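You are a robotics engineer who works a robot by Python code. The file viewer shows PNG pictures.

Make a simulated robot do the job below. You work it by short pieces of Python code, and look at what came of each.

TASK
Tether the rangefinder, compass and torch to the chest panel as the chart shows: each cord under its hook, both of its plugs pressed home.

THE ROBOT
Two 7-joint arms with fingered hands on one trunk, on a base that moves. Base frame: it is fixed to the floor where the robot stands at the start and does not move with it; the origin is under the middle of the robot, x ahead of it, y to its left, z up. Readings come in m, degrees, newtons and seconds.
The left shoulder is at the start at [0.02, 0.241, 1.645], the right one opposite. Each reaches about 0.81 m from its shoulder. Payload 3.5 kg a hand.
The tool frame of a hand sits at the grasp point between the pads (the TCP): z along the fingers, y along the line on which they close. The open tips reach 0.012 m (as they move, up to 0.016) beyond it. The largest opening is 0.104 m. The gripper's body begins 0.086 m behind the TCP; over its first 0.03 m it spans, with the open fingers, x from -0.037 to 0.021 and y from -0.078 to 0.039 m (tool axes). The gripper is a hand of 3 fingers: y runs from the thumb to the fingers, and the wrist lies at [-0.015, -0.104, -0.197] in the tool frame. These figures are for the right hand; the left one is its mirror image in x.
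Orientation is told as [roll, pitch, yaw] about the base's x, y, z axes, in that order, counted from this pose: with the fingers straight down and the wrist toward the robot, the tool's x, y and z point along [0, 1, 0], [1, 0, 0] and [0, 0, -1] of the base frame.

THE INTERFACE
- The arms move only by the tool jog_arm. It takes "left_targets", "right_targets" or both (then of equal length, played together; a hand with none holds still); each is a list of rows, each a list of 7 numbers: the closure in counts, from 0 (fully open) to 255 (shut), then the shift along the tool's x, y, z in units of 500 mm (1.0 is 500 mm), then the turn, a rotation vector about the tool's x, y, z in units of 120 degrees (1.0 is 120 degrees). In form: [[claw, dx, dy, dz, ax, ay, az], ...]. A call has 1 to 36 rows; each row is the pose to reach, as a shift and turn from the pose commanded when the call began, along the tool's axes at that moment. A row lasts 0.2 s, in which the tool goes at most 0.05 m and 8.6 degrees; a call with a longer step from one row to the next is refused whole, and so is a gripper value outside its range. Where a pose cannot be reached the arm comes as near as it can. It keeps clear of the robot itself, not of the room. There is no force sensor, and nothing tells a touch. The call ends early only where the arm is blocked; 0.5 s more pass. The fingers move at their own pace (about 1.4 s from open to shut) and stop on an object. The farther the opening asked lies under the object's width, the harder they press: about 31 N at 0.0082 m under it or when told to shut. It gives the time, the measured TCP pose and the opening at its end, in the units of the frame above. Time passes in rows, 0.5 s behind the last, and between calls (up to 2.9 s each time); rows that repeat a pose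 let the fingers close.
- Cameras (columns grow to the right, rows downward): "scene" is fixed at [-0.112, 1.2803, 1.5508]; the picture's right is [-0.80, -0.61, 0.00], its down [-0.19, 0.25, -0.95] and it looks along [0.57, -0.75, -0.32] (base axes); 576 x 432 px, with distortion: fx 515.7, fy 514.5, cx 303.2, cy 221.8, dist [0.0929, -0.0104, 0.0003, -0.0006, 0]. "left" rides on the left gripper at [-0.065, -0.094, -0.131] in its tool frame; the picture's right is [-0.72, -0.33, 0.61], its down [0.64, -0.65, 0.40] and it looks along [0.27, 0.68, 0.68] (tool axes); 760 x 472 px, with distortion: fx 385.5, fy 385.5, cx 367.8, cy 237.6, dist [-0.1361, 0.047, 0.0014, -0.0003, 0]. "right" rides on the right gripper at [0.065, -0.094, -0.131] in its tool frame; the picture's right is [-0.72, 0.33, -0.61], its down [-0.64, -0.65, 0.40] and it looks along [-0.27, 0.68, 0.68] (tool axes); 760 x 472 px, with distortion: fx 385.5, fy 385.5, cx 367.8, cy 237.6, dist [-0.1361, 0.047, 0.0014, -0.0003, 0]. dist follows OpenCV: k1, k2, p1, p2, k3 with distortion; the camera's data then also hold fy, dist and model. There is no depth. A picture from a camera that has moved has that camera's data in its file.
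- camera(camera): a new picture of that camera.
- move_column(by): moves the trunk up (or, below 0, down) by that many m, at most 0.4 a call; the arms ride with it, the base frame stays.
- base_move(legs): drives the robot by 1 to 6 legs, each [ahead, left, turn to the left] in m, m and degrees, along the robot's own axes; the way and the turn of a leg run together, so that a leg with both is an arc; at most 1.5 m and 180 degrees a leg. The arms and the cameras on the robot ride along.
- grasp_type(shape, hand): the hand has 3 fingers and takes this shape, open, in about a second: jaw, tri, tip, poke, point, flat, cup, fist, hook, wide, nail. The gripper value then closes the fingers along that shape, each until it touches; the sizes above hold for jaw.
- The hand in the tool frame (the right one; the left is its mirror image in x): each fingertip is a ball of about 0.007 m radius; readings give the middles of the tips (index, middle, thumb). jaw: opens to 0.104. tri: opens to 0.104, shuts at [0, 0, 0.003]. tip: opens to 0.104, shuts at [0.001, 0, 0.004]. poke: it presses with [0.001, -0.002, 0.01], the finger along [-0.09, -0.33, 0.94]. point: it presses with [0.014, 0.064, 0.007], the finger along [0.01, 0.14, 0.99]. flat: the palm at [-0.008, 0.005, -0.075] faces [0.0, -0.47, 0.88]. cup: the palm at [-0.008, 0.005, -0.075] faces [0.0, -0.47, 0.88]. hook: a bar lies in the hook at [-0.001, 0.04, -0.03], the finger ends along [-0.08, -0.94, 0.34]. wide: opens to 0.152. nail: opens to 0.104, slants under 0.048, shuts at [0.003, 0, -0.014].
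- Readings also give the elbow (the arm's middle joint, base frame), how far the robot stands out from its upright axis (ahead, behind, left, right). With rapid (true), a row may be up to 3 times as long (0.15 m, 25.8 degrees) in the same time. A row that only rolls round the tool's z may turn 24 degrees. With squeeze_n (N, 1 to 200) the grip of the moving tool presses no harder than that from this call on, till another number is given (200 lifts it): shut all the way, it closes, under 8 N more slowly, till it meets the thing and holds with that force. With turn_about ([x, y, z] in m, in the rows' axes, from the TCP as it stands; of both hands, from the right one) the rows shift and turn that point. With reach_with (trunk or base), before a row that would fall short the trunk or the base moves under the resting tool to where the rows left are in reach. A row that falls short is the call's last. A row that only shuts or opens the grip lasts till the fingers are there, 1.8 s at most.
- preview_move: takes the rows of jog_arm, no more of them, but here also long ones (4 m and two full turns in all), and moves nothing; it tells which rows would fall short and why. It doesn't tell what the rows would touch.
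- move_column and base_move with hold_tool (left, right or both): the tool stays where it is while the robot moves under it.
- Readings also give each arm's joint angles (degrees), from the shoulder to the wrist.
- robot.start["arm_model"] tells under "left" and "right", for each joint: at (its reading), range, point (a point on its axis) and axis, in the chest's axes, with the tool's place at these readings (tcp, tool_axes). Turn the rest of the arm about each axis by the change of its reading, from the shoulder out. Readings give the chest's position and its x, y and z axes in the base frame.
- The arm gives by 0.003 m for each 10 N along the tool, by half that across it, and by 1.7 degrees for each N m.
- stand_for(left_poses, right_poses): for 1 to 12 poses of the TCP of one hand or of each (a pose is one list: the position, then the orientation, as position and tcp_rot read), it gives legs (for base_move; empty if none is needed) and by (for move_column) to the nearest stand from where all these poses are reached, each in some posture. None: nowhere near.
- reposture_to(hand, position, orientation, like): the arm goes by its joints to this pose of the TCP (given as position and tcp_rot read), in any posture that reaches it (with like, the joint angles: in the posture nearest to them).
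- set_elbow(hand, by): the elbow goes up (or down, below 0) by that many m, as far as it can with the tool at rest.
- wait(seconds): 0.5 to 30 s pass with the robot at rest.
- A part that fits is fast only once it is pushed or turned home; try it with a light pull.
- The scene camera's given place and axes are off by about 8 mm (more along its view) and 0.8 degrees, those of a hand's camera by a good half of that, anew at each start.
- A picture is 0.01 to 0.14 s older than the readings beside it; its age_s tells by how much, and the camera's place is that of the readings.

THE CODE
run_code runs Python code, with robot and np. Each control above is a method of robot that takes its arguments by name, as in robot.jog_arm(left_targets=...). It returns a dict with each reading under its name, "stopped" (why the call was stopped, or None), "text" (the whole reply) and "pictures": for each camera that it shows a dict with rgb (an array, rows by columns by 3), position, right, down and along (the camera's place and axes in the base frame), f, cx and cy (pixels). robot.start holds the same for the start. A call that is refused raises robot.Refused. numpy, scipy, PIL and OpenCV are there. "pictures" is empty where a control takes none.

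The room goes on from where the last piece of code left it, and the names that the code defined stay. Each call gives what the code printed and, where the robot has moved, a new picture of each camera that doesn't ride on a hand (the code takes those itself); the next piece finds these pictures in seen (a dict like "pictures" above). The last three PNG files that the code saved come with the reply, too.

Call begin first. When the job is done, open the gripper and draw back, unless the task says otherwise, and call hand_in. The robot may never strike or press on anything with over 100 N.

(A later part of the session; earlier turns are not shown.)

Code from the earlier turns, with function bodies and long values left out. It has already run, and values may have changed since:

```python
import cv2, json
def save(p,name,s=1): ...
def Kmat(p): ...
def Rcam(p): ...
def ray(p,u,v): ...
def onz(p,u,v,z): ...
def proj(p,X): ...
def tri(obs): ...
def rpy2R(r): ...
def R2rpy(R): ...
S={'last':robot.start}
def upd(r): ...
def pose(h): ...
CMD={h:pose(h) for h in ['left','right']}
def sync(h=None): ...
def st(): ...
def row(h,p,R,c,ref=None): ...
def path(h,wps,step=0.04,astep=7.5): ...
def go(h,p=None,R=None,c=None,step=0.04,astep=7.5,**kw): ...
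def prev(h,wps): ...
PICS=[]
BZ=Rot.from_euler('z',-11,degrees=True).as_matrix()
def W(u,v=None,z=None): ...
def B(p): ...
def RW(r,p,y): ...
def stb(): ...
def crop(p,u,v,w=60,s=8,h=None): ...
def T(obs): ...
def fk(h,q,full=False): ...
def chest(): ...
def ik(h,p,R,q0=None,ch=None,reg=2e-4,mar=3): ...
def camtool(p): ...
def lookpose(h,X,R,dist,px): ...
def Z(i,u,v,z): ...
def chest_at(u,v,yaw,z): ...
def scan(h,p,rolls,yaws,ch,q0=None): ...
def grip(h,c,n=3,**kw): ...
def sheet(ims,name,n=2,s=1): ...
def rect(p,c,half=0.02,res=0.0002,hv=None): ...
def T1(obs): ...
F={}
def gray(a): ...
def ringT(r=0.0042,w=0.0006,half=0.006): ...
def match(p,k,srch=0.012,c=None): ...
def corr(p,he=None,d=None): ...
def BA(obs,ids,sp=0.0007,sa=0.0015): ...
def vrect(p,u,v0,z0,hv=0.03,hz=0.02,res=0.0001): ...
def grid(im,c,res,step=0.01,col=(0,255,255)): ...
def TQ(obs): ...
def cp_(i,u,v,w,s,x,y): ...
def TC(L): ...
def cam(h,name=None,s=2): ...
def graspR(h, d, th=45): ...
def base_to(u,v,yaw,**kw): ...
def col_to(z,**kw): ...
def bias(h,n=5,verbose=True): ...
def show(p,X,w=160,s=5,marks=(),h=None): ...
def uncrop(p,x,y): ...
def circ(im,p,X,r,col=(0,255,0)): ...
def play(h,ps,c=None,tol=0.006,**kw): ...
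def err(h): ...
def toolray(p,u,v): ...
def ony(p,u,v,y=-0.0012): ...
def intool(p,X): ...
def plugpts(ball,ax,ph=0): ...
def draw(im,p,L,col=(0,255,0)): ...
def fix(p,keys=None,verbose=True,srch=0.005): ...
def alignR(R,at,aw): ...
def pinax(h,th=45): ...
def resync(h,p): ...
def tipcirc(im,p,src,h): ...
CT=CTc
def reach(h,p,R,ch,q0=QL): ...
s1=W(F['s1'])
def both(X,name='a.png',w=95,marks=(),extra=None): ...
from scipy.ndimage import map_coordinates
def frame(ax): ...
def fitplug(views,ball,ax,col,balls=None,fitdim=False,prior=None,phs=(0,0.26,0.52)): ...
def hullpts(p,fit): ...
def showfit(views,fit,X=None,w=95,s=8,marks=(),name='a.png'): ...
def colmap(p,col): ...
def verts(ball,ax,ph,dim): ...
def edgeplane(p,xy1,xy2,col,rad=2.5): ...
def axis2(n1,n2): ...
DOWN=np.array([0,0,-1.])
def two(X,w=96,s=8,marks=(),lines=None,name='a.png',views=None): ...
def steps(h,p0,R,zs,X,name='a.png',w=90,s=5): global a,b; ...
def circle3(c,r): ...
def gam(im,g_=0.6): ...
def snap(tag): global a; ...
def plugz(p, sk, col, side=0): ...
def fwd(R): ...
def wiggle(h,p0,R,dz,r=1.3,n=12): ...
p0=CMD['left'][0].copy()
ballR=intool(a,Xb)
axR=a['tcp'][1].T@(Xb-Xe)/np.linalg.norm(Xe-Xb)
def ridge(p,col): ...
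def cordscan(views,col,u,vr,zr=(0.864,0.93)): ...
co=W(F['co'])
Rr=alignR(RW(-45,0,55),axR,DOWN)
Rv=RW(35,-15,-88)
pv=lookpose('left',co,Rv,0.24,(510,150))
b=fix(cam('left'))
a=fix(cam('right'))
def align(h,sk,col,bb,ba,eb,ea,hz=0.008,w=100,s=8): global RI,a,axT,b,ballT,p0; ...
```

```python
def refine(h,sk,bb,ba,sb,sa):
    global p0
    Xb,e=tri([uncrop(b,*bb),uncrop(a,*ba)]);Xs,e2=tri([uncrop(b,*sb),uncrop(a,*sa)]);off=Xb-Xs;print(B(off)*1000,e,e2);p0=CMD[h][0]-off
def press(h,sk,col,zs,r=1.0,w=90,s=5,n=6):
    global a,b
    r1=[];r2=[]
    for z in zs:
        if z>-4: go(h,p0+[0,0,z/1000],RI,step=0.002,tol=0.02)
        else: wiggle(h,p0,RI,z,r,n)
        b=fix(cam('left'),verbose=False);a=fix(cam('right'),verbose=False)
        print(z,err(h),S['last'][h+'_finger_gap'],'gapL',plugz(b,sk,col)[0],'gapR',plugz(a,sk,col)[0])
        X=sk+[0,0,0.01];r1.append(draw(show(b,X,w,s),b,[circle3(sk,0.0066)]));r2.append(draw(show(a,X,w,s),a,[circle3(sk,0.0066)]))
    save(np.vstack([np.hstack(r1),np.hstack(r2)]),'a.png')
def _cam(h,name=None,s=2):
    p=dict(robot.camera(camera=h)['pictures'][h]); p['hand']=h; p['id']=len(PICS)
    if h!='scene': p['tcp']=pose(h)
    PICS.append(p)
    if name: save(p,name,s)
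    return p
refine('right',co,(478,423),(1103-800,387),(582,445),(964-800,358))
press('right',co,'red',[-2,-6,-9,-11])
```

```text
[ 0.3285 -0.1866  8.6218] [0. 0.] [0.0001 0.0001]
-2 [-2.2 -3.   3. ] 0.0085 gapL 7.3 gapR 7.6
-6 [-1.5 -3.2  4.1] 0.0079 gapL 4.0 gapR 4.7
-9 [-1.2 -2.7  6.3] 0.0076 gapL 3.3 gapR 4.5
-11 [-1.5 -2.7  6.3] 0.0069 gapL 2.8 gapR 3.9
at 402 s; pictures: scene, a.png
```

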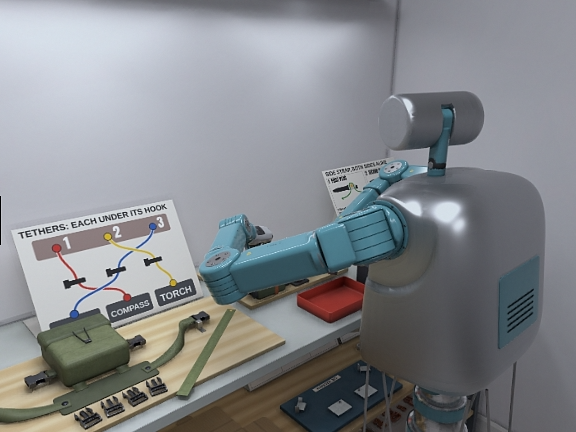

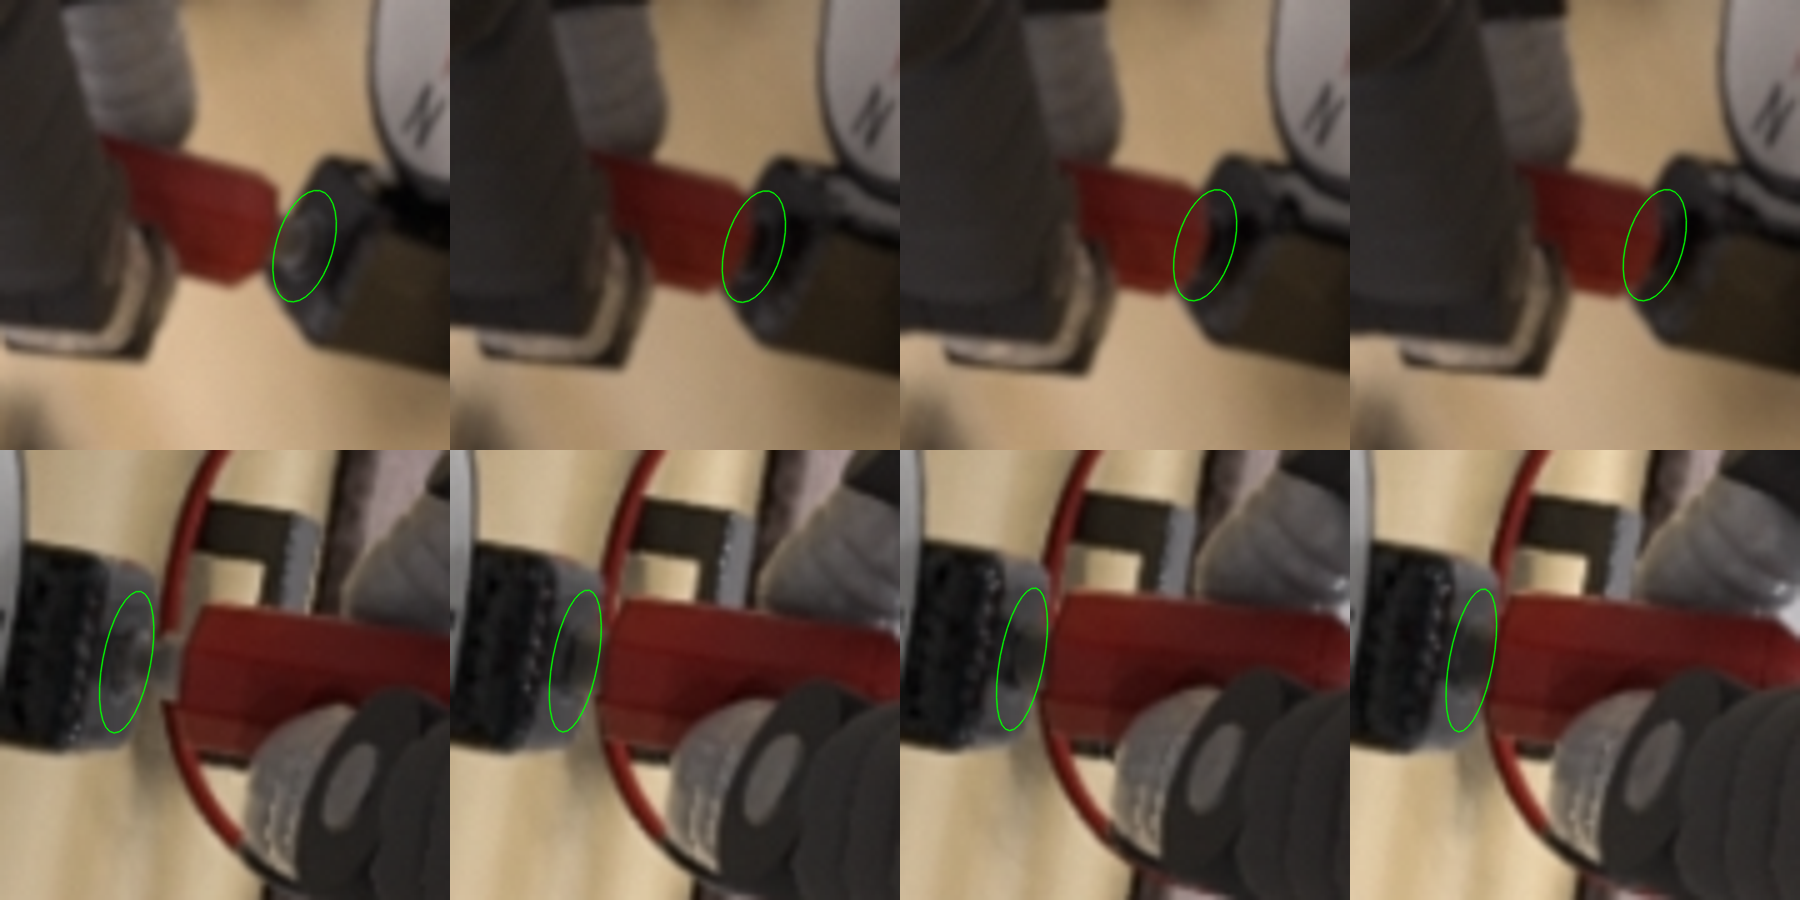

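```python
def regrip_press(h,sk,col,R,zg=0.017,dz=(-5,-6.5),r=1.4,sq=10,name='a.png'):
    global a,b,p0,RI
    pc=np.array([0,-0.0018,0.004])
    own=fix(cam(h),verbose=False);resync(h,own)
    go(h,sk+[0,0,zg]-R@pc,R,step=0.003,astep=3);grip(h,255,4,squeeze_n=sq);print(err(h))
    p0=CMD[h][0].copy();RI=R;press(h,sk,col,list(dz),r=r,n=12)
go('right',p0+[0,0,-0.0055],RI,step=0.002,tol=0.02);grip('right',205,4)
b=fix(cam('left'),verbose=False);a=fix(cam('right'),verbose=False);print(plugz(b,co,'red'),plugz(a,co,'red'))
regrip_press('right',co,'red',RI,zg=0.018,dz=(-5,-6.5,-7.5))
```

```text
right gap 0.0178 [[-0.0001, 0.0172, 0.0039], [-0.0092, -0.0034, -0.0478], [-0.0002, -0.0191, 0.0038]]
(np.float64(3.0), np.float64(23.6)) (np.float64(3.8), np.float64(32.2))
right gap 0.0076 [[0.0014, 0.0103, 0.0043], [-0.0093, -0.0042, -0.0535], [-0.0001, -0.0111, 0.0023]]
[-1.7 -0.2  0.1]
-5 [-1.5 -3.1  3.8] 0.0064 gapL 2.6 gapR 3.3
-6.5 [-1.3 -0.8  4.1] 0.0065 gapL 1.6 gapR 2.2
-7.5 [-1.9 -2.   3.9] 0.0066 gapL 0.3 gapR 0.7
at 416 s; pictures: scene, a.png
```

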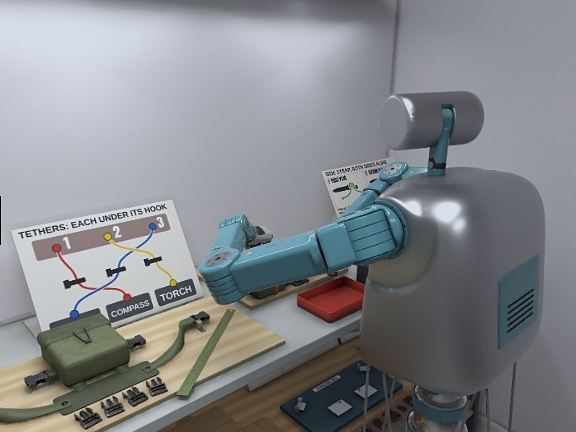

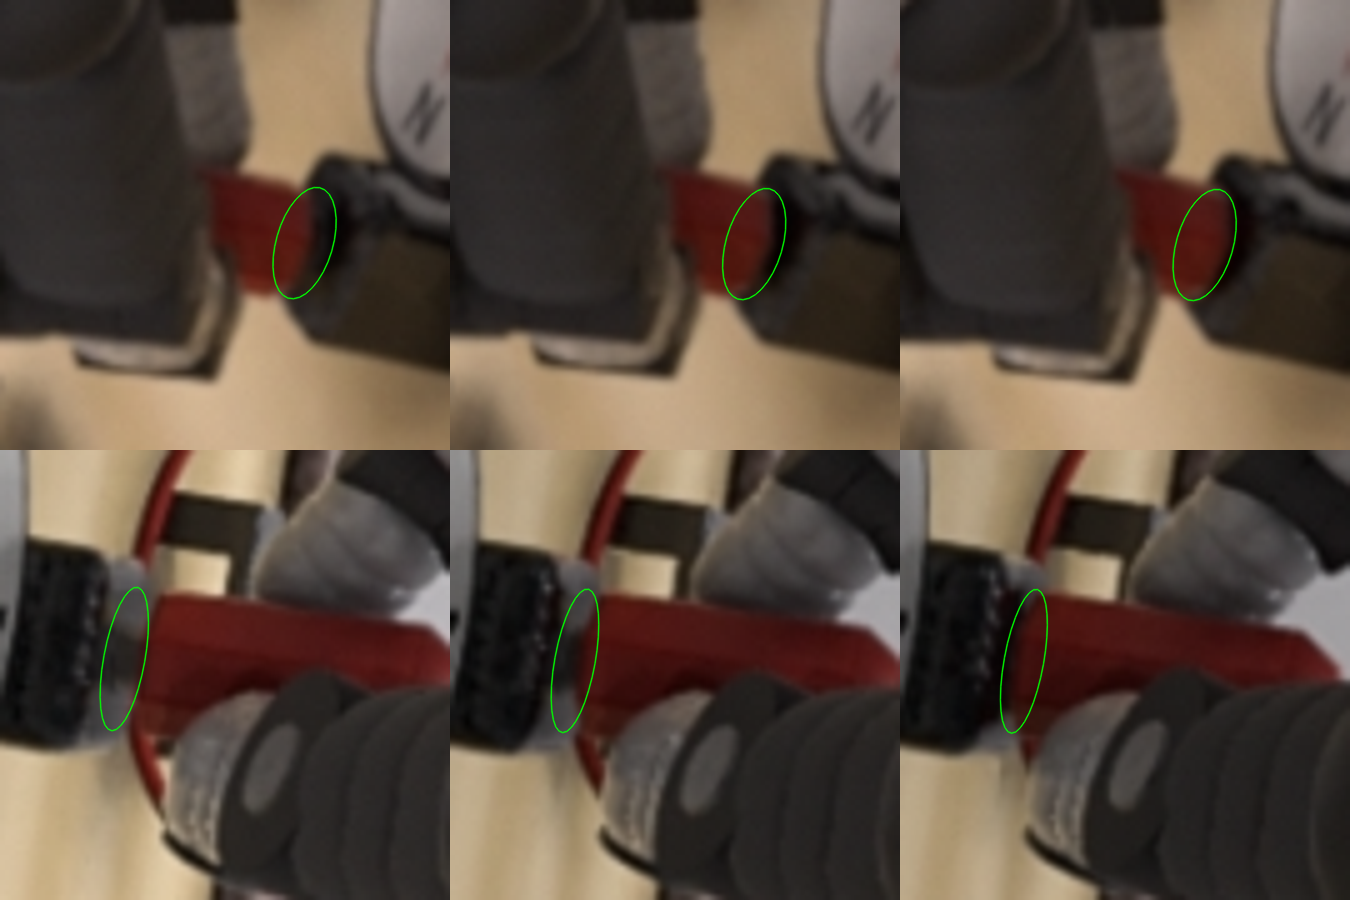

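```python
press('right',co,'red',[-9,-10],r=1.4,n=12)
go('right',p0+[0,0,-0.004],RI,step=0.002,tol=0.02);grip('right',195,4)
go('right',p0-fwd(RI)*0.02,RI,step=0.008);go('right',p0+W(-0.045,-0.012,0.015),RI,step=0.008)
b=fix(cam('left'),verbose=False);a=fix(cam('right'),verbose=False);print(plugz(b,co,'red'),plugz(a,co,'red'))
both(co+[0,0,0.015],extra=[circle3(co,0.0066)])
```

```text
-9 [-2.1 -1.1  3.7] 0.0075 gapL -2.2 gapR -1.1
-10 [-2.2 -1.   4.2] 0.007 gapL -2.5 gapR -1.9
right gap 0.0265 [[0.0002, 0.0201, 0.0041], [-0.0087, -0.0042, -0.0473], [-0.0003, -0.0213, 0.0024]]
(np.float64(-0.5), np.float64(27.7)) (np.float64(-0.1), np.float64(25.6))
at 429 s; pictures: scene, a.png
```

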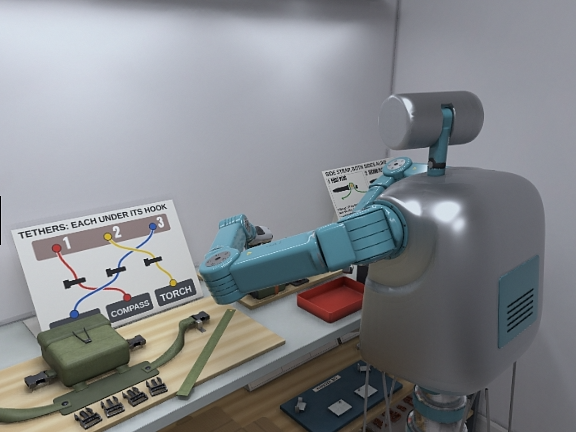

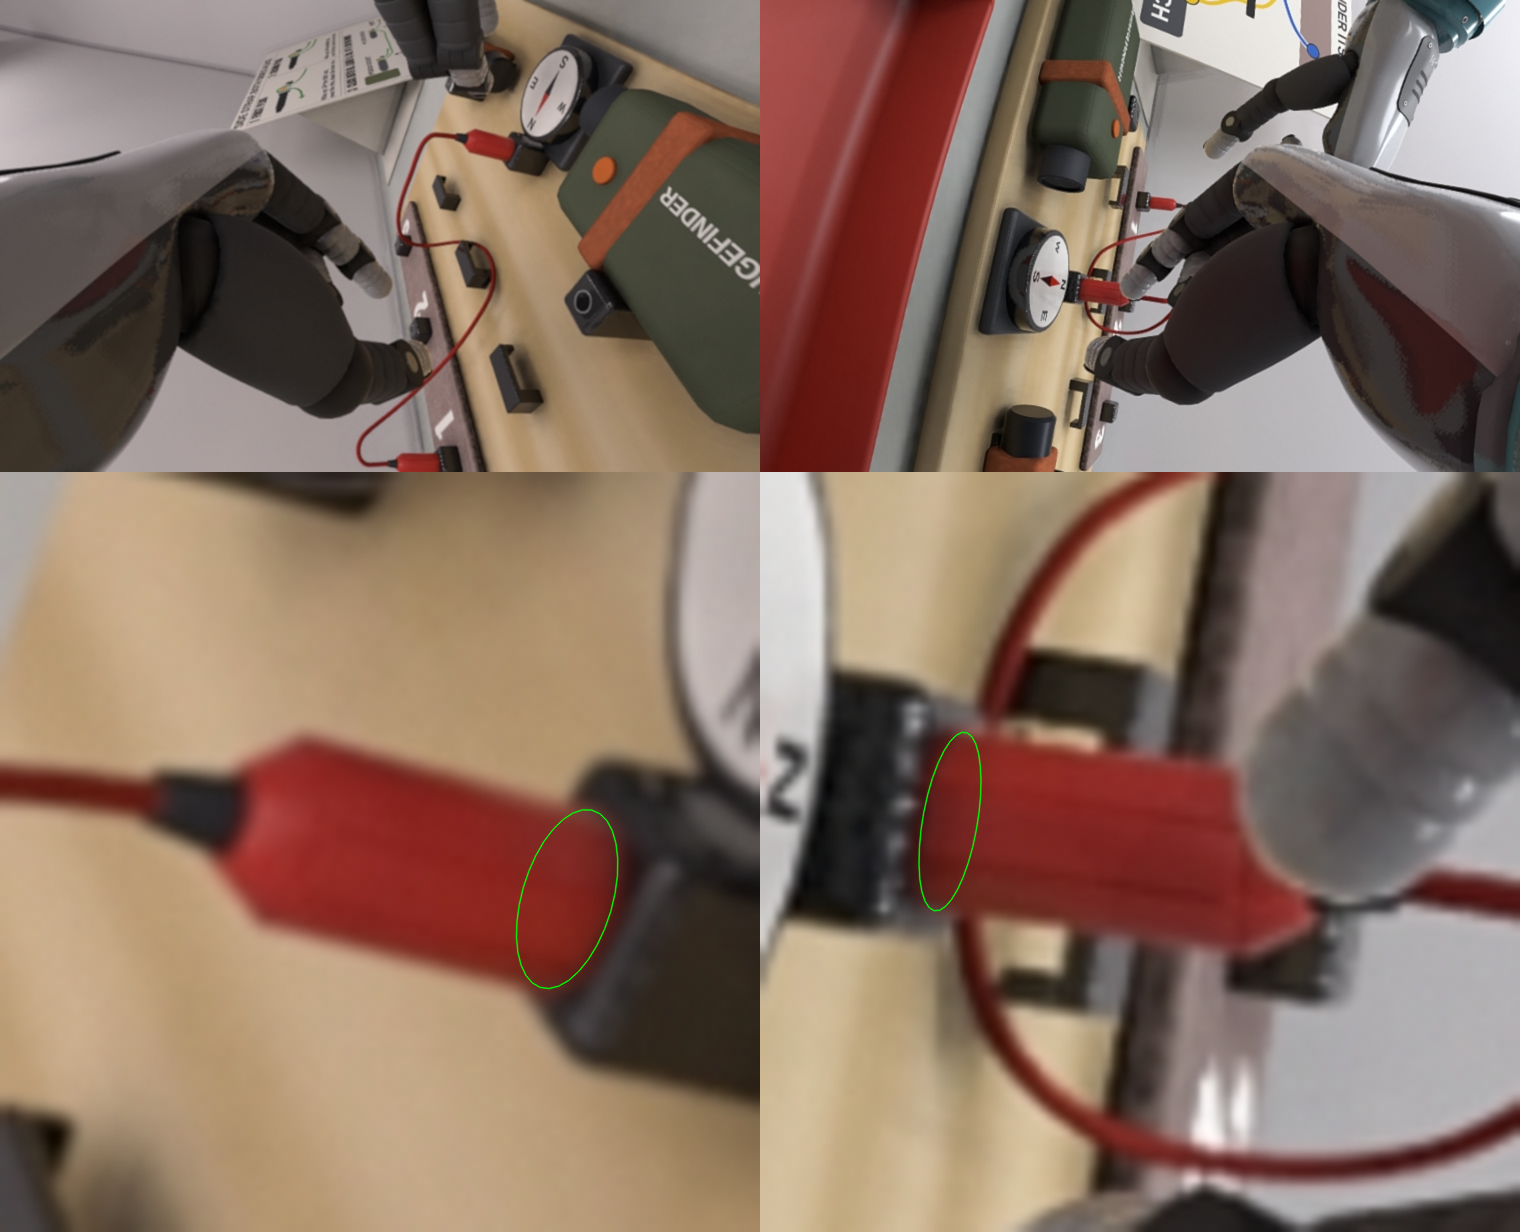

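```python
go('right',W(0.70,0.22,1.02),RW(-25,0,45),step=0.015)
Xc=W(0.85,0.32,0.89)
Rv=RW(-10,0,35);pv=lookpose('right',Xc,Rv,0.29,(220,200));print(B(pv));go('right',pv,Rv,step=0.02)
Rv=RW(12,-3,-45);pv=lookpose('left',Xc,Rv,0.29,(520,200));print(B(pv));go('left',W(0.80,0.40,1.02),RW(25,-10,-70),step=0.02);go('left',pv,Rv,step=0.02)
b=fix(cam('left'));a=fix(cam('right'))
def fib(n,cone):
    k=np.arange(n)+.5;c=1-(1-np.cos(cone))*k/n;s=np.sqrt(1-c*c);ph=k*2.399963;return np.c_[s*np.cos(ph),s*np.sin(ph),c]
def trace(views,col,X0,d0,n=100,step=0.004,beam=150,goal=None,lam=1.2):
    maps=[ridge(p,col) for p in views];D_=fib(60,np.radians(42))
    paths=[(0.,[np.array(X0,float)],np.array(d0,float))];best=None
    for it in range(n):
        Xs=[];Ds=[];Sc=[];Ix=[]
        for i,(sc_,pts,dv) in enumerate(paths):
            e1,e2=frame(dv);dn=D_@np.array([e1,e2,dv]);Xs.append(pts[-1]+dn*step);Ds.append(dn);Sc.append(sc_-lam*2*(1-D_[:,2]));Ix.append(np.full(len(dn),i))
        Xs=np.vstack(Xs);Ds=np.vstack(Ds);Sc=np.concatenate(Sc);Ix=np.concatenate(Ix)
        for p,m in zip(views,maps):
            uv=proj(p,Xs);Sc=Sc+np.clip(map_coordinates(m,[uv[:,1],uv[:,0]],order=1),0,0.9)
        Sc[Xs[:,2]<0.855]-=1
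        new=[];seen_=set()
        for k in np.argsort(-Sc):
            key=tuple(np.round(Xs[k]/0.0007).astype(int))
            if key in seen_: continue
            pts=paths[Ix[k]][1]
            if len(pts)>8 and np.min(np.linalg.norm(np.array(pts[:-6])-Xs[k],axis=1))<0.003: continue
            seen_.add(key);new.append((Sc[k],pts+[Xs[k]],Ds[k]))
            if len(new)>=beam: break
        paths=new
        if goal is not None and np.linalg.norm(paths[0][1][-1]-goal)<0.007: break
    return np.array(paths[0][1])
def showcord(views,Cs,name='a.png',s=1.2):
    ims=[]
    for p in views:
        im=cv2.resize(p['rgb'],None,fx=s,fy=s,interpolation=cv2.INTER_CUBIC)
        for C in Cs:
            for i,q in enumerate(proj(p,C)):
                if i%5==0 and abs(q).max()<2000: cv2.circle(im,(int((q[0]+.5)*s),int((q[1]+.5)*s)),2,(0,255,0),-1);
                if i%10==0 and abs(q).max()<2000: cv2.putText(im,str(i),(int(q[0]*s)+4,int(q[1]*s)),0,0.4,(255,255,255),1)
        ims.append(im)
    save(np.hstack(ims),name)
UP=np.array([0,0,1.])
C=trace([b,a],'red',s1+[0,0,0.037],UP,goal=co+[0,0,0.037],n=110);showcord([b,a],[C]);print(len(C));print((C@BZ)[::4].round(3))
```

```text
[0.826  0.2223 1.0092]
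[0.8253 0.4215 1.0113]
fix ['s2', 'n1', 'n2', 'n3'] [ 0.4 -0.8  0.3] [ 0.01 -0.02 -0.03] res 0.125
fix ['s2', 'rf', 'n1', 'n2'] [ 0.6 -0.7 -0.3] [-0.02  0.02 -0.01] res 0.65
98
[[0.933 0.391 0.926]
 [0.93  0.387 0.941]
 [0.922 0.375 0.939]
 [0.917 0.366 0.926]
 [0.91  0.358 0.915]
 [0.901 0.351 0.904]
 [0.889 0.345 0.894]
 [0.877 0.338 0.887]
 [0.864 0.331 0.88 ]
 [0.852 0.323 0.874]
 [0.841 0.313 0.868]
 [0.835 0.299 0.865]
 [0.833 0.283 0.869]
 [0.84  0.269 0.869]
 [0.848 0.258 0.875]
 [0.857 0.254 0.887]
 [0.861 0.255 0.903]
 [0.855 0.259 0.917]
 [0.844 0.266 0.926]
 [0.831 0.271 0.933]
 [0.817 0.277 0.939]
 [0.802 0.281 0.942]
 [0.786 0.283 0.943]
 [0.77  0.282 0.943]
 [0.758 0.279 0.934]]
at 436 s; pictures: scene, a.png
```

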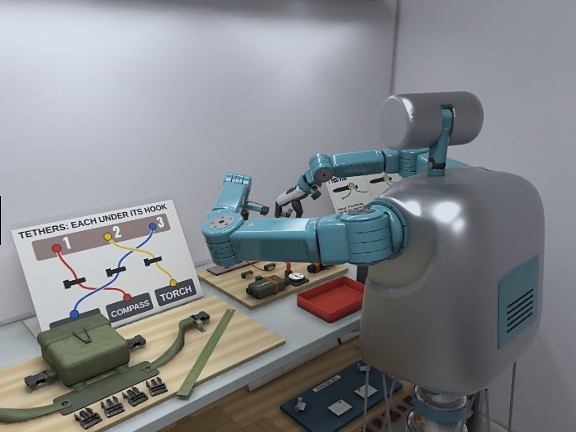

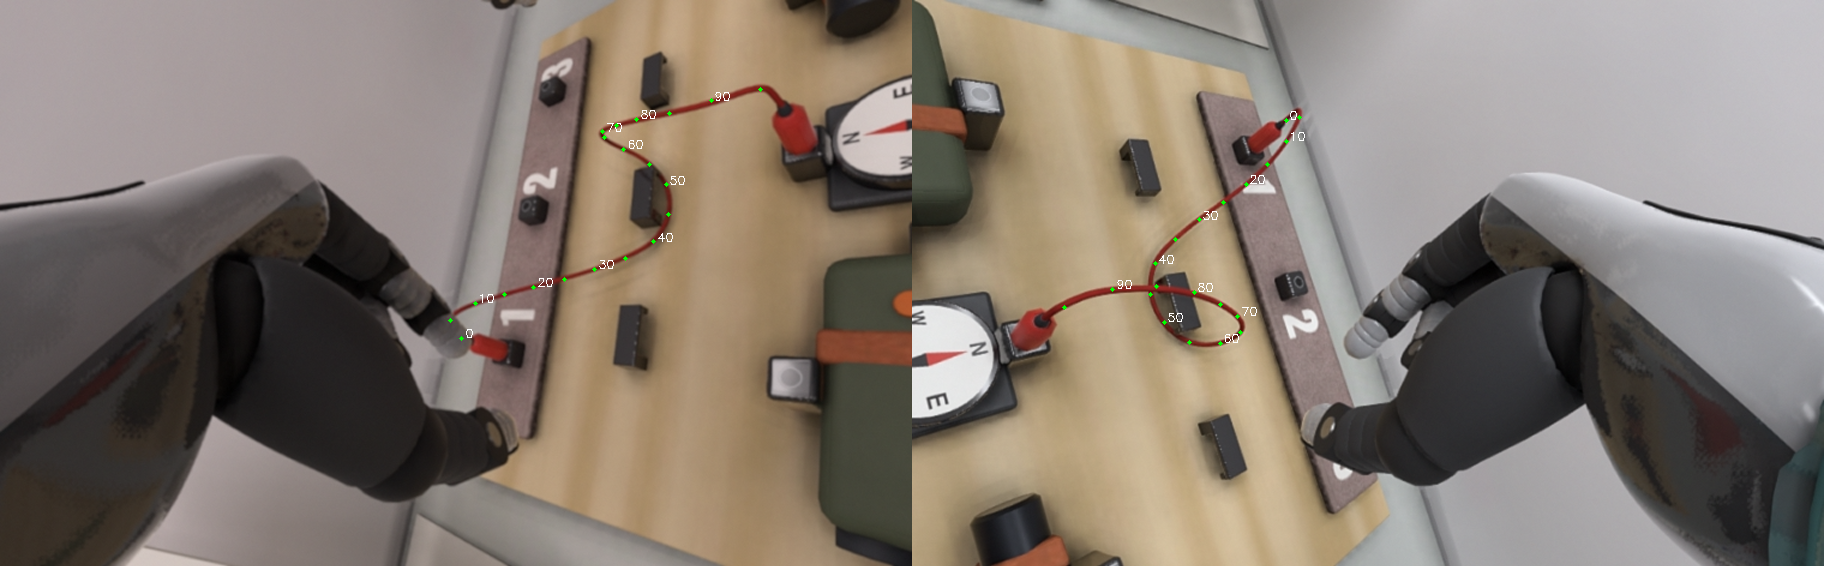

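```python
from scipy.ndimage import gaussian_filter1d
Cs=gaussian_filter1d(C,1.2,axis=0,mode='nearest');i=29
g=Cs[i];tn=Cs[i+2]-Cs[i-2];tn/=np.linalg.norm(tn);print(B(g),B(tn))
yaw=np.degrees(np.arctan2(B(tn)[0],-B(tn)[1]));print(yaw)
Rl=RW(25,0,yaw);PCc={'left':np.array([-0.0005,-0.0015,0.005]),'right':np.array([0.0005,-0.0015,0.005])}
print(ik('left',g-Rl@PCc['left'],Rl)[:3],ik('left',W(0.867,0.38,0.878),RW(25,0,-90))[:3])
resync('left',b)
go('left',g-Rl@PCc['left']-Rl[:,2]*0.06,Rl,c=208,step=0.015);go('left',g-Rl@PCc['left'],Rl,step=0.008)
b=fix(cam('left'));a=fix(cam('right'));print(intool(b,g));two(g,w=120,s=7,marks=[g])
```

```text
[0.8736 0.3362 0.8857] [-0.8125 -0.4138 -0.4106]
-63.01227828179371
(array([ 77.7006,   7.5674, -78.3235,  50.52  ,  63.6801, -41.1575, -29.3624]), np.float64(1.4670749955608503e-05), np.float64(0.0034243215512834665)) (array([ 73.5396,   7.2837, -57.2716,  34.2952,  87.1295, -55.5826, -91.6056]), np.float64(4.603327306499732e-05), np.float64(0.013347002583992218))
nofix []
fix ['s2', 'n2'] [ 0.2 -0.8 -0. ] [-0.01 -0.   -0.02] res 0.125
[-0.0014 -0.0011  0.0045]
at 440 s; pictures: scene, a.png
```

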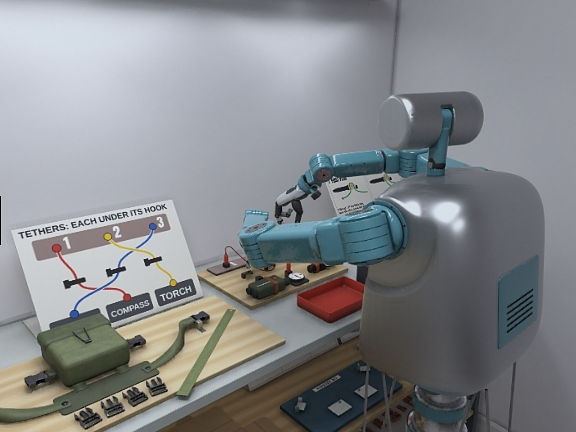

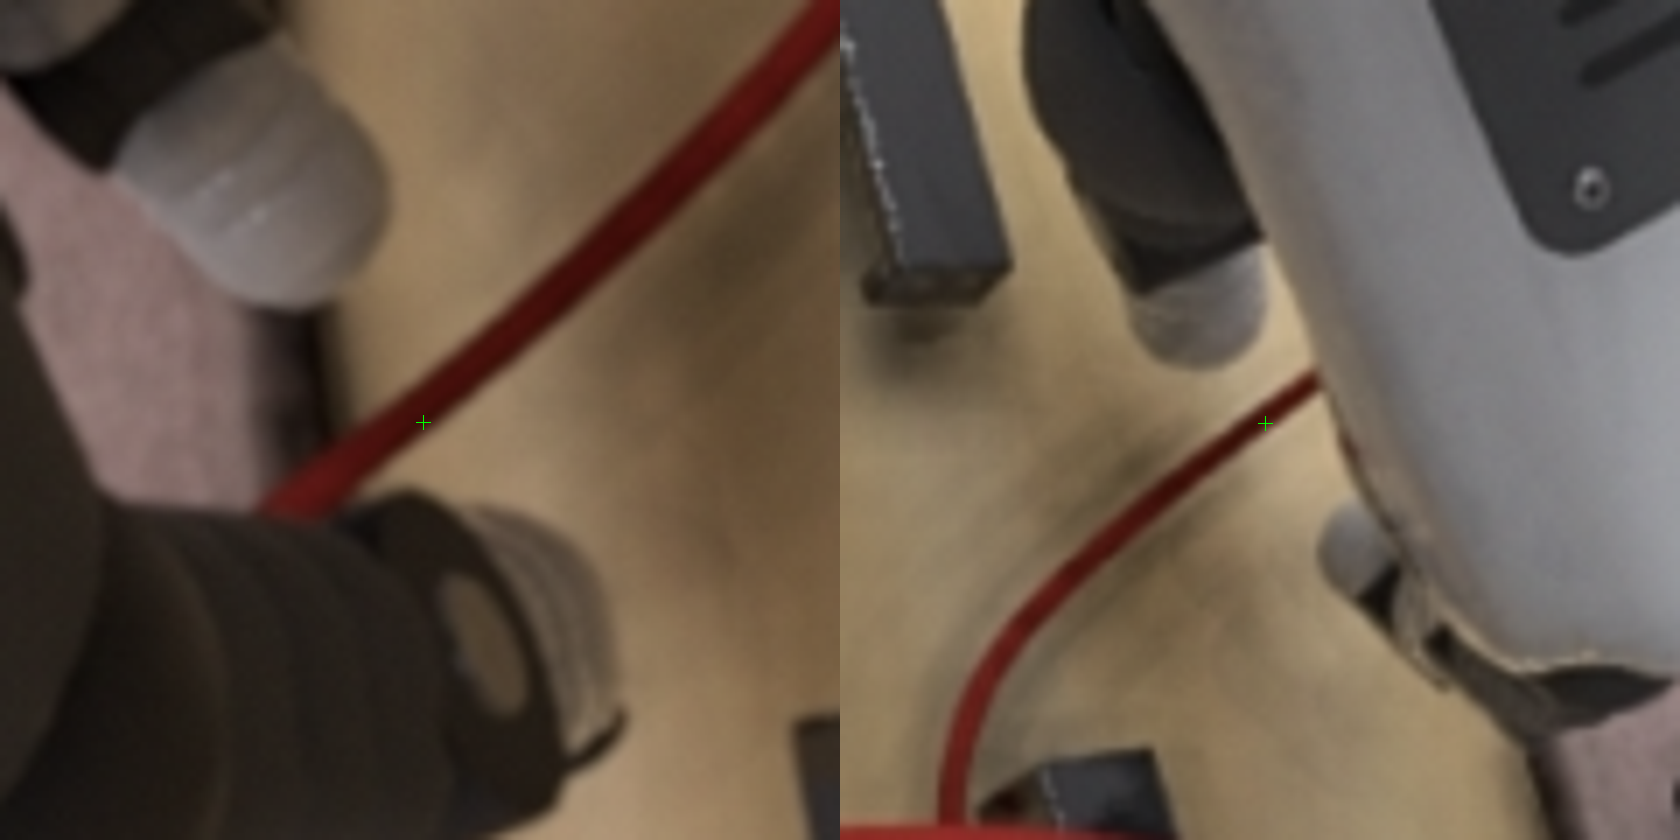

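```python
grip('left',255,4,squeeze_n=8)
Rl=RW(28,0,-82)
go('left',W(0.869,0.338,0.8765)-Rl@PCc['left'],Rl,step=0.003,astep=3);print(err('left'))
b=fix(cam('left'));a=fix(cam('right'));two(W(0.852,0.35,0.872),w=140,s=6)
for u in [0.858,0.852,0.845,0.838,0.83]: print(cordscan([b,a],'red',u,(0.31,0.36),(0.864,0.89)))
```

```text
left gap 0.0 [[-0.0027, 0.003, 0.0034], [0.0095, -0.0028, -0.0517], [0.0002, -0.0053, 0.0036]]
[ 0.  -0.9  1. ]
nofix ['n1']
fix ['s2', 'n2'] [ 0.3 -0.6  0. ] [-0.02 -0.01 -0.01] res 0.15
(array([0.858 , 0.3335, 0.872 ]), 1.671)
(array([0.852, 0.331, 0.871]), 1.885)
(array([0.845 , 0.326 , 0.8695]), 1.967)
(array([0.838 , 0.3185, 0.868 ]), 1.937)
(array([0.83  , 0.31  , 0.8725]), 0.423)
at 444 s; pictures: scene, a.png
```

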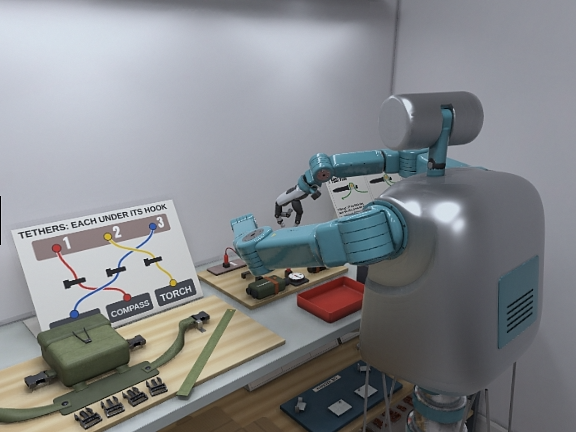

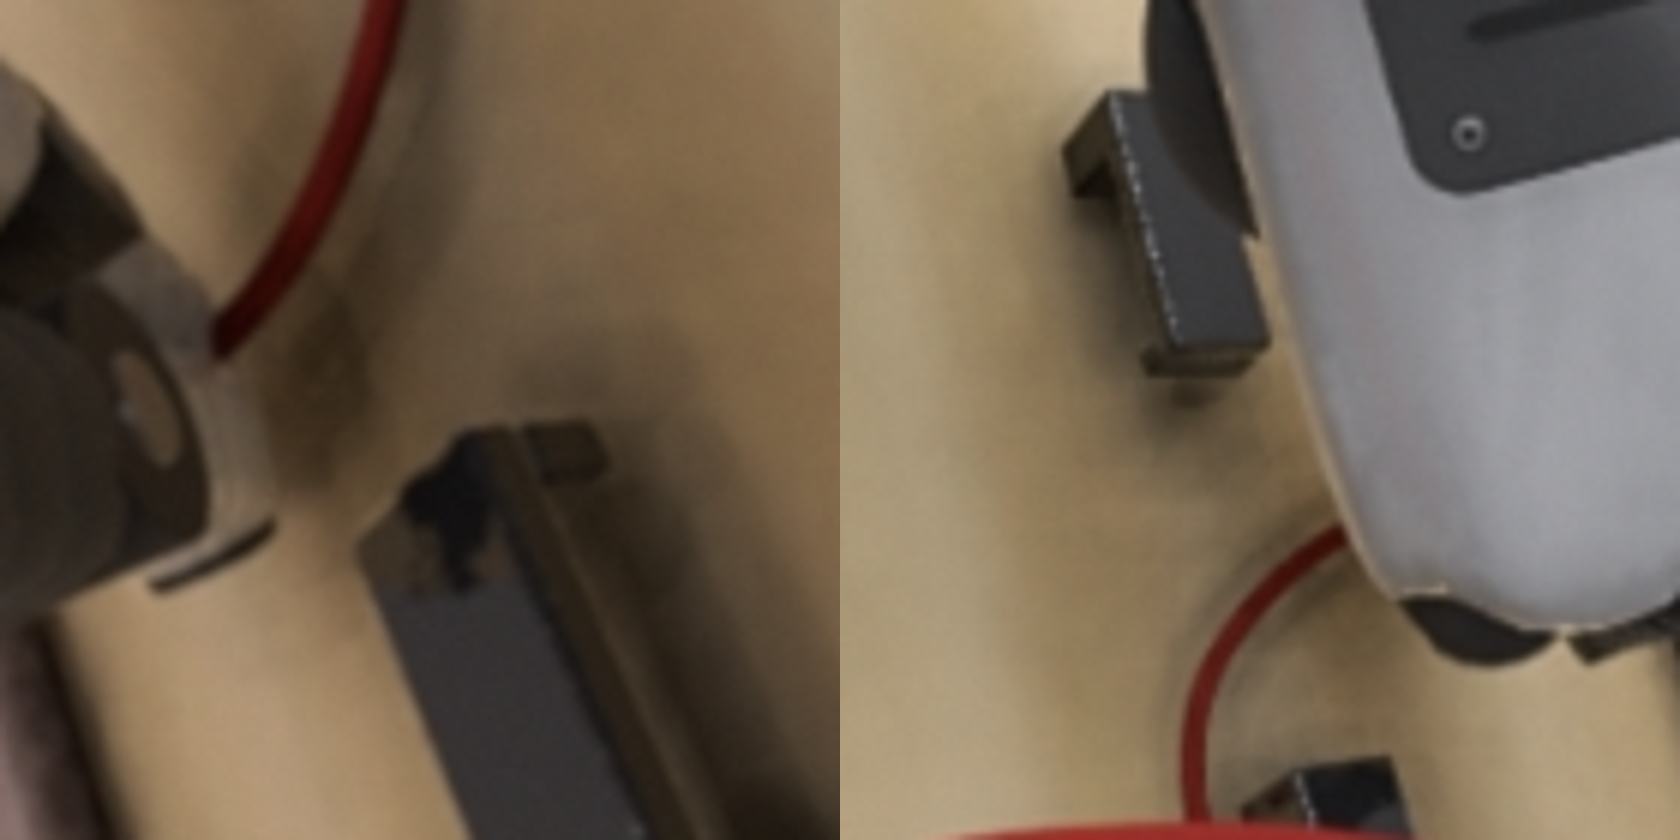

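```python
Rl=RW(38,0,-85)
go('left',W(0.874,0.338,0.8745)-Rl@PCc['left'],Rl,step=0.002,astep=3);print(err('left'))
go('left',W(0.874,0.352,0.8745)-Rl@PCc['left'],Rl,step=0.003);print(err('left'))
b=fix(cam('left'));a=fix(cam('right'));two(W(0.852,0.35,0.872),w=140,s=6)
for u in [0.858,0.852,0.845,0.838]: print(cordscan([b,a],'red',u,(0.31,0.36),(0.864,0.89)))
```

```text
[ 0.6 -0.9  0.7]
[ 0.9 -0.6  1.6]
nofix ['n1']
fix ['s2', 'rf', 'n1', 'n2'] [ 0.6 -0.7 -0.5] [-0.    0.01 -0.03] res 0.2
(array([0.858 , 0.3355, 0.866 ]), 0.036)
(array([0.852, 0.333, 0.866]), 0.518)
(array([0.845 , 0.326 , 0.8665]), 1.957)
(array([0.838, 0.31 , 0.867]), 1.857)
at 446 s; pictures: scene, a.png
```

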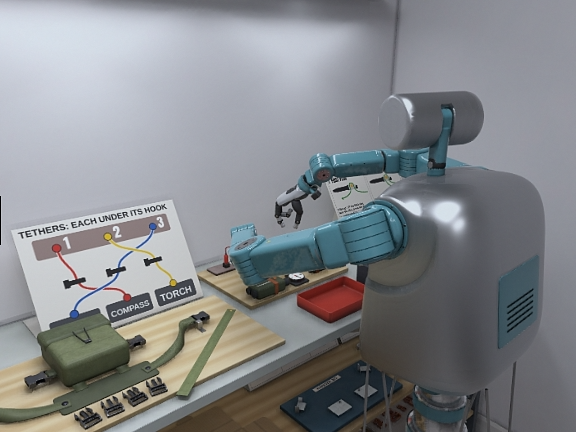

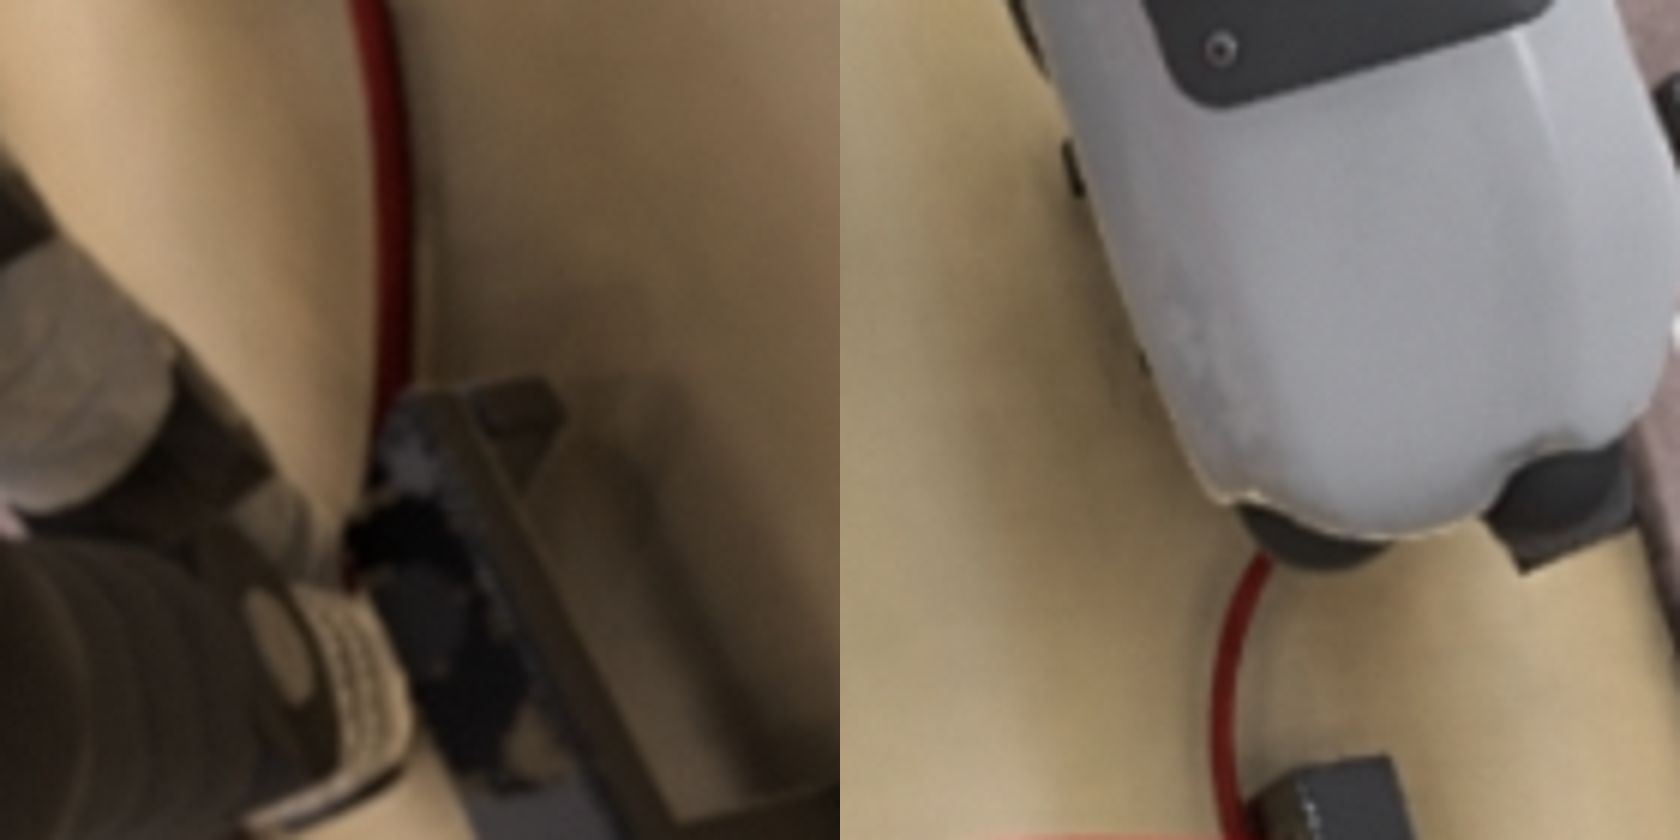

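```python
grip('left',208,4)
go('left',CMD['left'][0]-Rl[:,2]*0.05+[0,0,0.01],Rl,step=0.008)
def overview(Xc,cols,dl=0.29,dr=0.29,rl=(12,-3,-45),rr=(-10,0,35),move=('left','right')):
    global a,b
    if 'left' in move: Rv=RW(*rl);go('left',lookpose('left',Xc,Rv,dl,(520,200)),Rv,step=0.02)
    if 'right' in move: Rv=RW(*rr);go('right',lookpose('right',Xc,Rv,dr,(220,200)),Rv,step=0.02)
    b=fix(cam('left'),verbose=False);a=fix(cam('right'),verbose=False);out=[]
    for col in cols:
        k0,k1=ENDS[col];out.append(gaussian_filter1d(trace([b,a],col,W(F[k0])+[0,0,0.037],UP,goal=W(F[k1])+[0,0,0.037],n=115),1.0,axis=0,mode='nearest'))
    showcord([b,a],out);return out
ENDS={'red':('s1','co'),'blue':('s3','rf'),'yellow':('s2','to')}
C,=overview(W(0.85,0.32,0.89),['red'],move=('left',));print(len(C));print(np.c_[np.arange(len(C)),C@BZ][::5].round(3))
```

```text
left gap 0.0208 [[-0.0003, 0.0164, 0.0038], [0.0071, -0.0034, -0.047], [0.0012, -0.0183, 0.0037]]
116
[[  0.      0.933   0.392   0.928]
 [  5.      0.929   0.385   0.942]
 [ 10.      0.921   0.37    0.932]
 [ 15.      0.914   0.361   0.916]
 [ 20.      0.906   0.354   0.899]
 [ 25.      0.892   0.349   0.886]
 [ 30.      0.876   0.345   0.875]
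 [ 35.      0.86    0.336   0.868]
 [ 40.      0.845   0.324   0.867]
 [ 45.      0.836   0.306   0.867]
 [ 50.      0.837   0.286   0.869]
 [ 55.      0.844   0.277   0.86 ]
 [ 60.      0.842   0.294   0.856]
 [ 65.      0.84    0.311   0.864]
 [ 70.      0.85    0.328   0.865]
 [ 75.      0.866   0.339   0.867]
 [ 80.      0.882   0.346   0.876]
 [ 85.      0.898   0.35    0.887]
 [ 90.      0.911   0.356   0.901]
 [ 95.      0.919   0.363   0.918]
 [100.      0.925   0.373   0.933]
 [105.      0.934   0.389   0.939]
 [110.      0.946   0.401   0.929]
 [115.      0.959   0.407   0.918]]
at 452 s; pictures: scene, a.png
```

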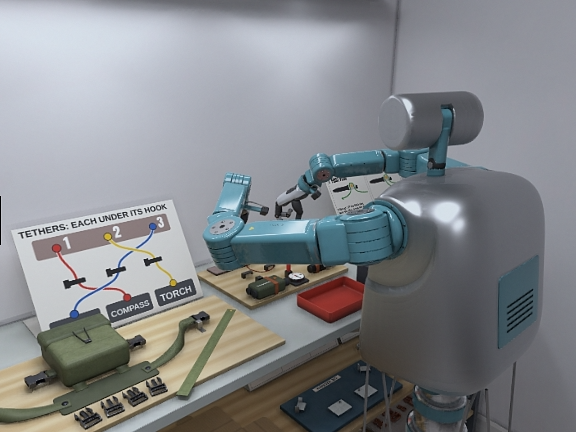

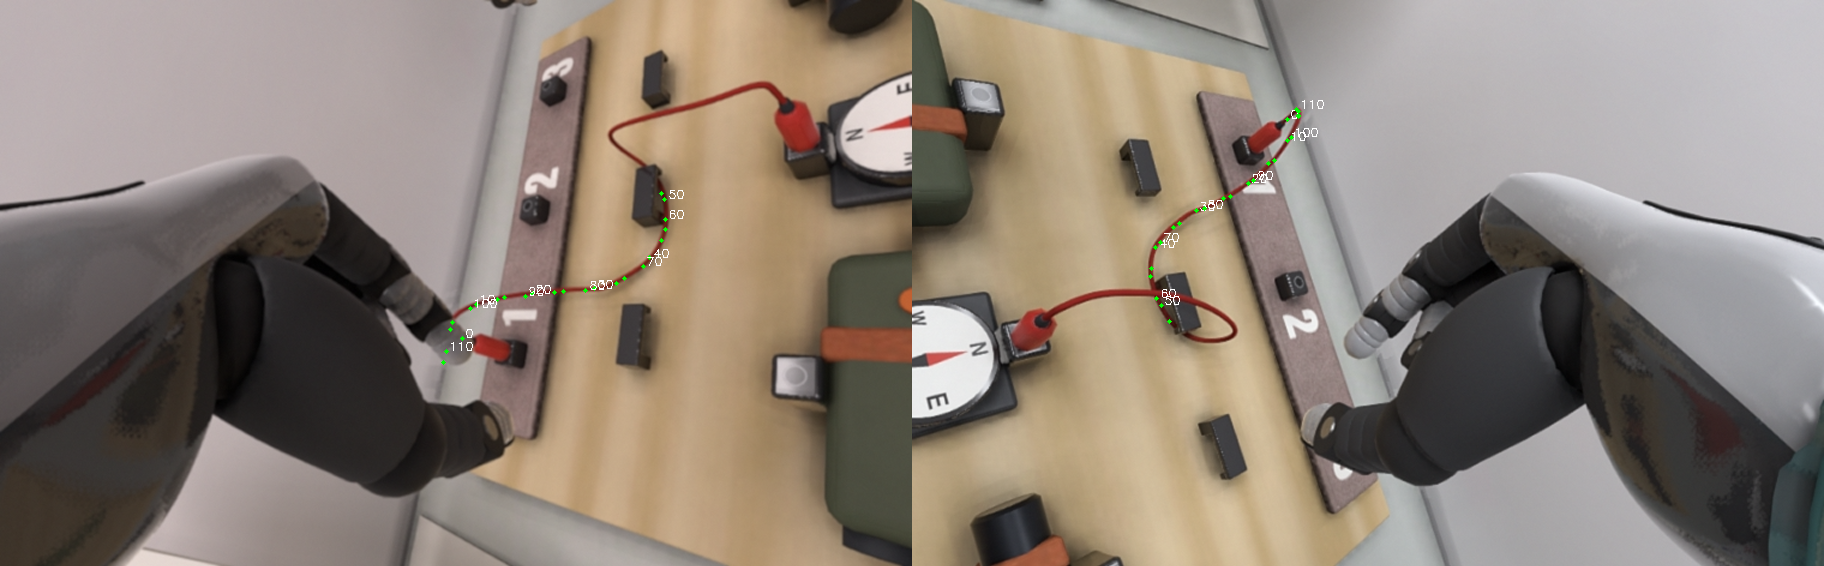

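```python
C2=gaussian_filter1d(trace([b,a],'red',co+[0,0,0.037],UP,n=44),1.0,axis=0,mode='nearest');print(np.c_[np.arange(len(C2)),C2@BZ][::3].round(3))
```

```text
[[ 0.     0.757  0.28   0.928]
 [ 3.     0.759  0.28   0.938]
 [ 6.     0.769  0.281  0.942]
 [ 9.     0.781  0.282  0.941]
 [12.     0.793  0.28   0.94 ]
 [15.     0.804  0.277  0.937]
 [18.     0.815  0.274  0.933]
 [21.     0.826  0.271  0.93 ]
 [24.     0.836  0.267  0.926]
 [27.     0.846  0.263  0.919]
 [30.     0.853  0.258  0.911]
 [33.     0.858  0.255  0.901]
 [36.     0.858  0.256  0.889]
 [39.     0.854  0.258  0.878]
 [42.     0.852  0.263  0.867]]
at 452 s; pictures: none, as the robot has not moved
```

```python
g=C2[28];Rl=RW(30,0,-105);print(ik('left',g-Rl@PCc['left'],Rl)[:3])
go('right',W(0.78,0.14,1.03),RW(-10,0,35),step=0.02)
resync('left',b)
go('left',g-Rl@PCc['left']+[0,0,0.07]+W(-0.01,0.01,0),Rl,c=205,step=0.02);go('left',g-Rl@PCc['left'],Rl,step=0.008)
b=fix(cam('left'));a=fix(cam('right'));print(intool(b,g));two(g,w=120,s=6,marks=[g])
```

```text
(array([ 76.156 ,  -3.4268, -55.639 ,  34.4244,  84.6049, -58.7704, -96.8436]), np.float64(4.74333415524354e-05), np.float64(0.013774268089882743))
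fix ['to', 'n2'] [-0.2 -0.9  1.6] [-0.03  0.09  0.03] res 0.15
fix ['s2', 's3', 'to', 'n2', 'n3', 'cc', 'btn'] [ 0.3  0.2 -1.3] [-0.06 -0.05  0.01] res 0.425
[-0.0011 -0.0045  0.0057]
at 458 s; pictures: scene, a.png
```

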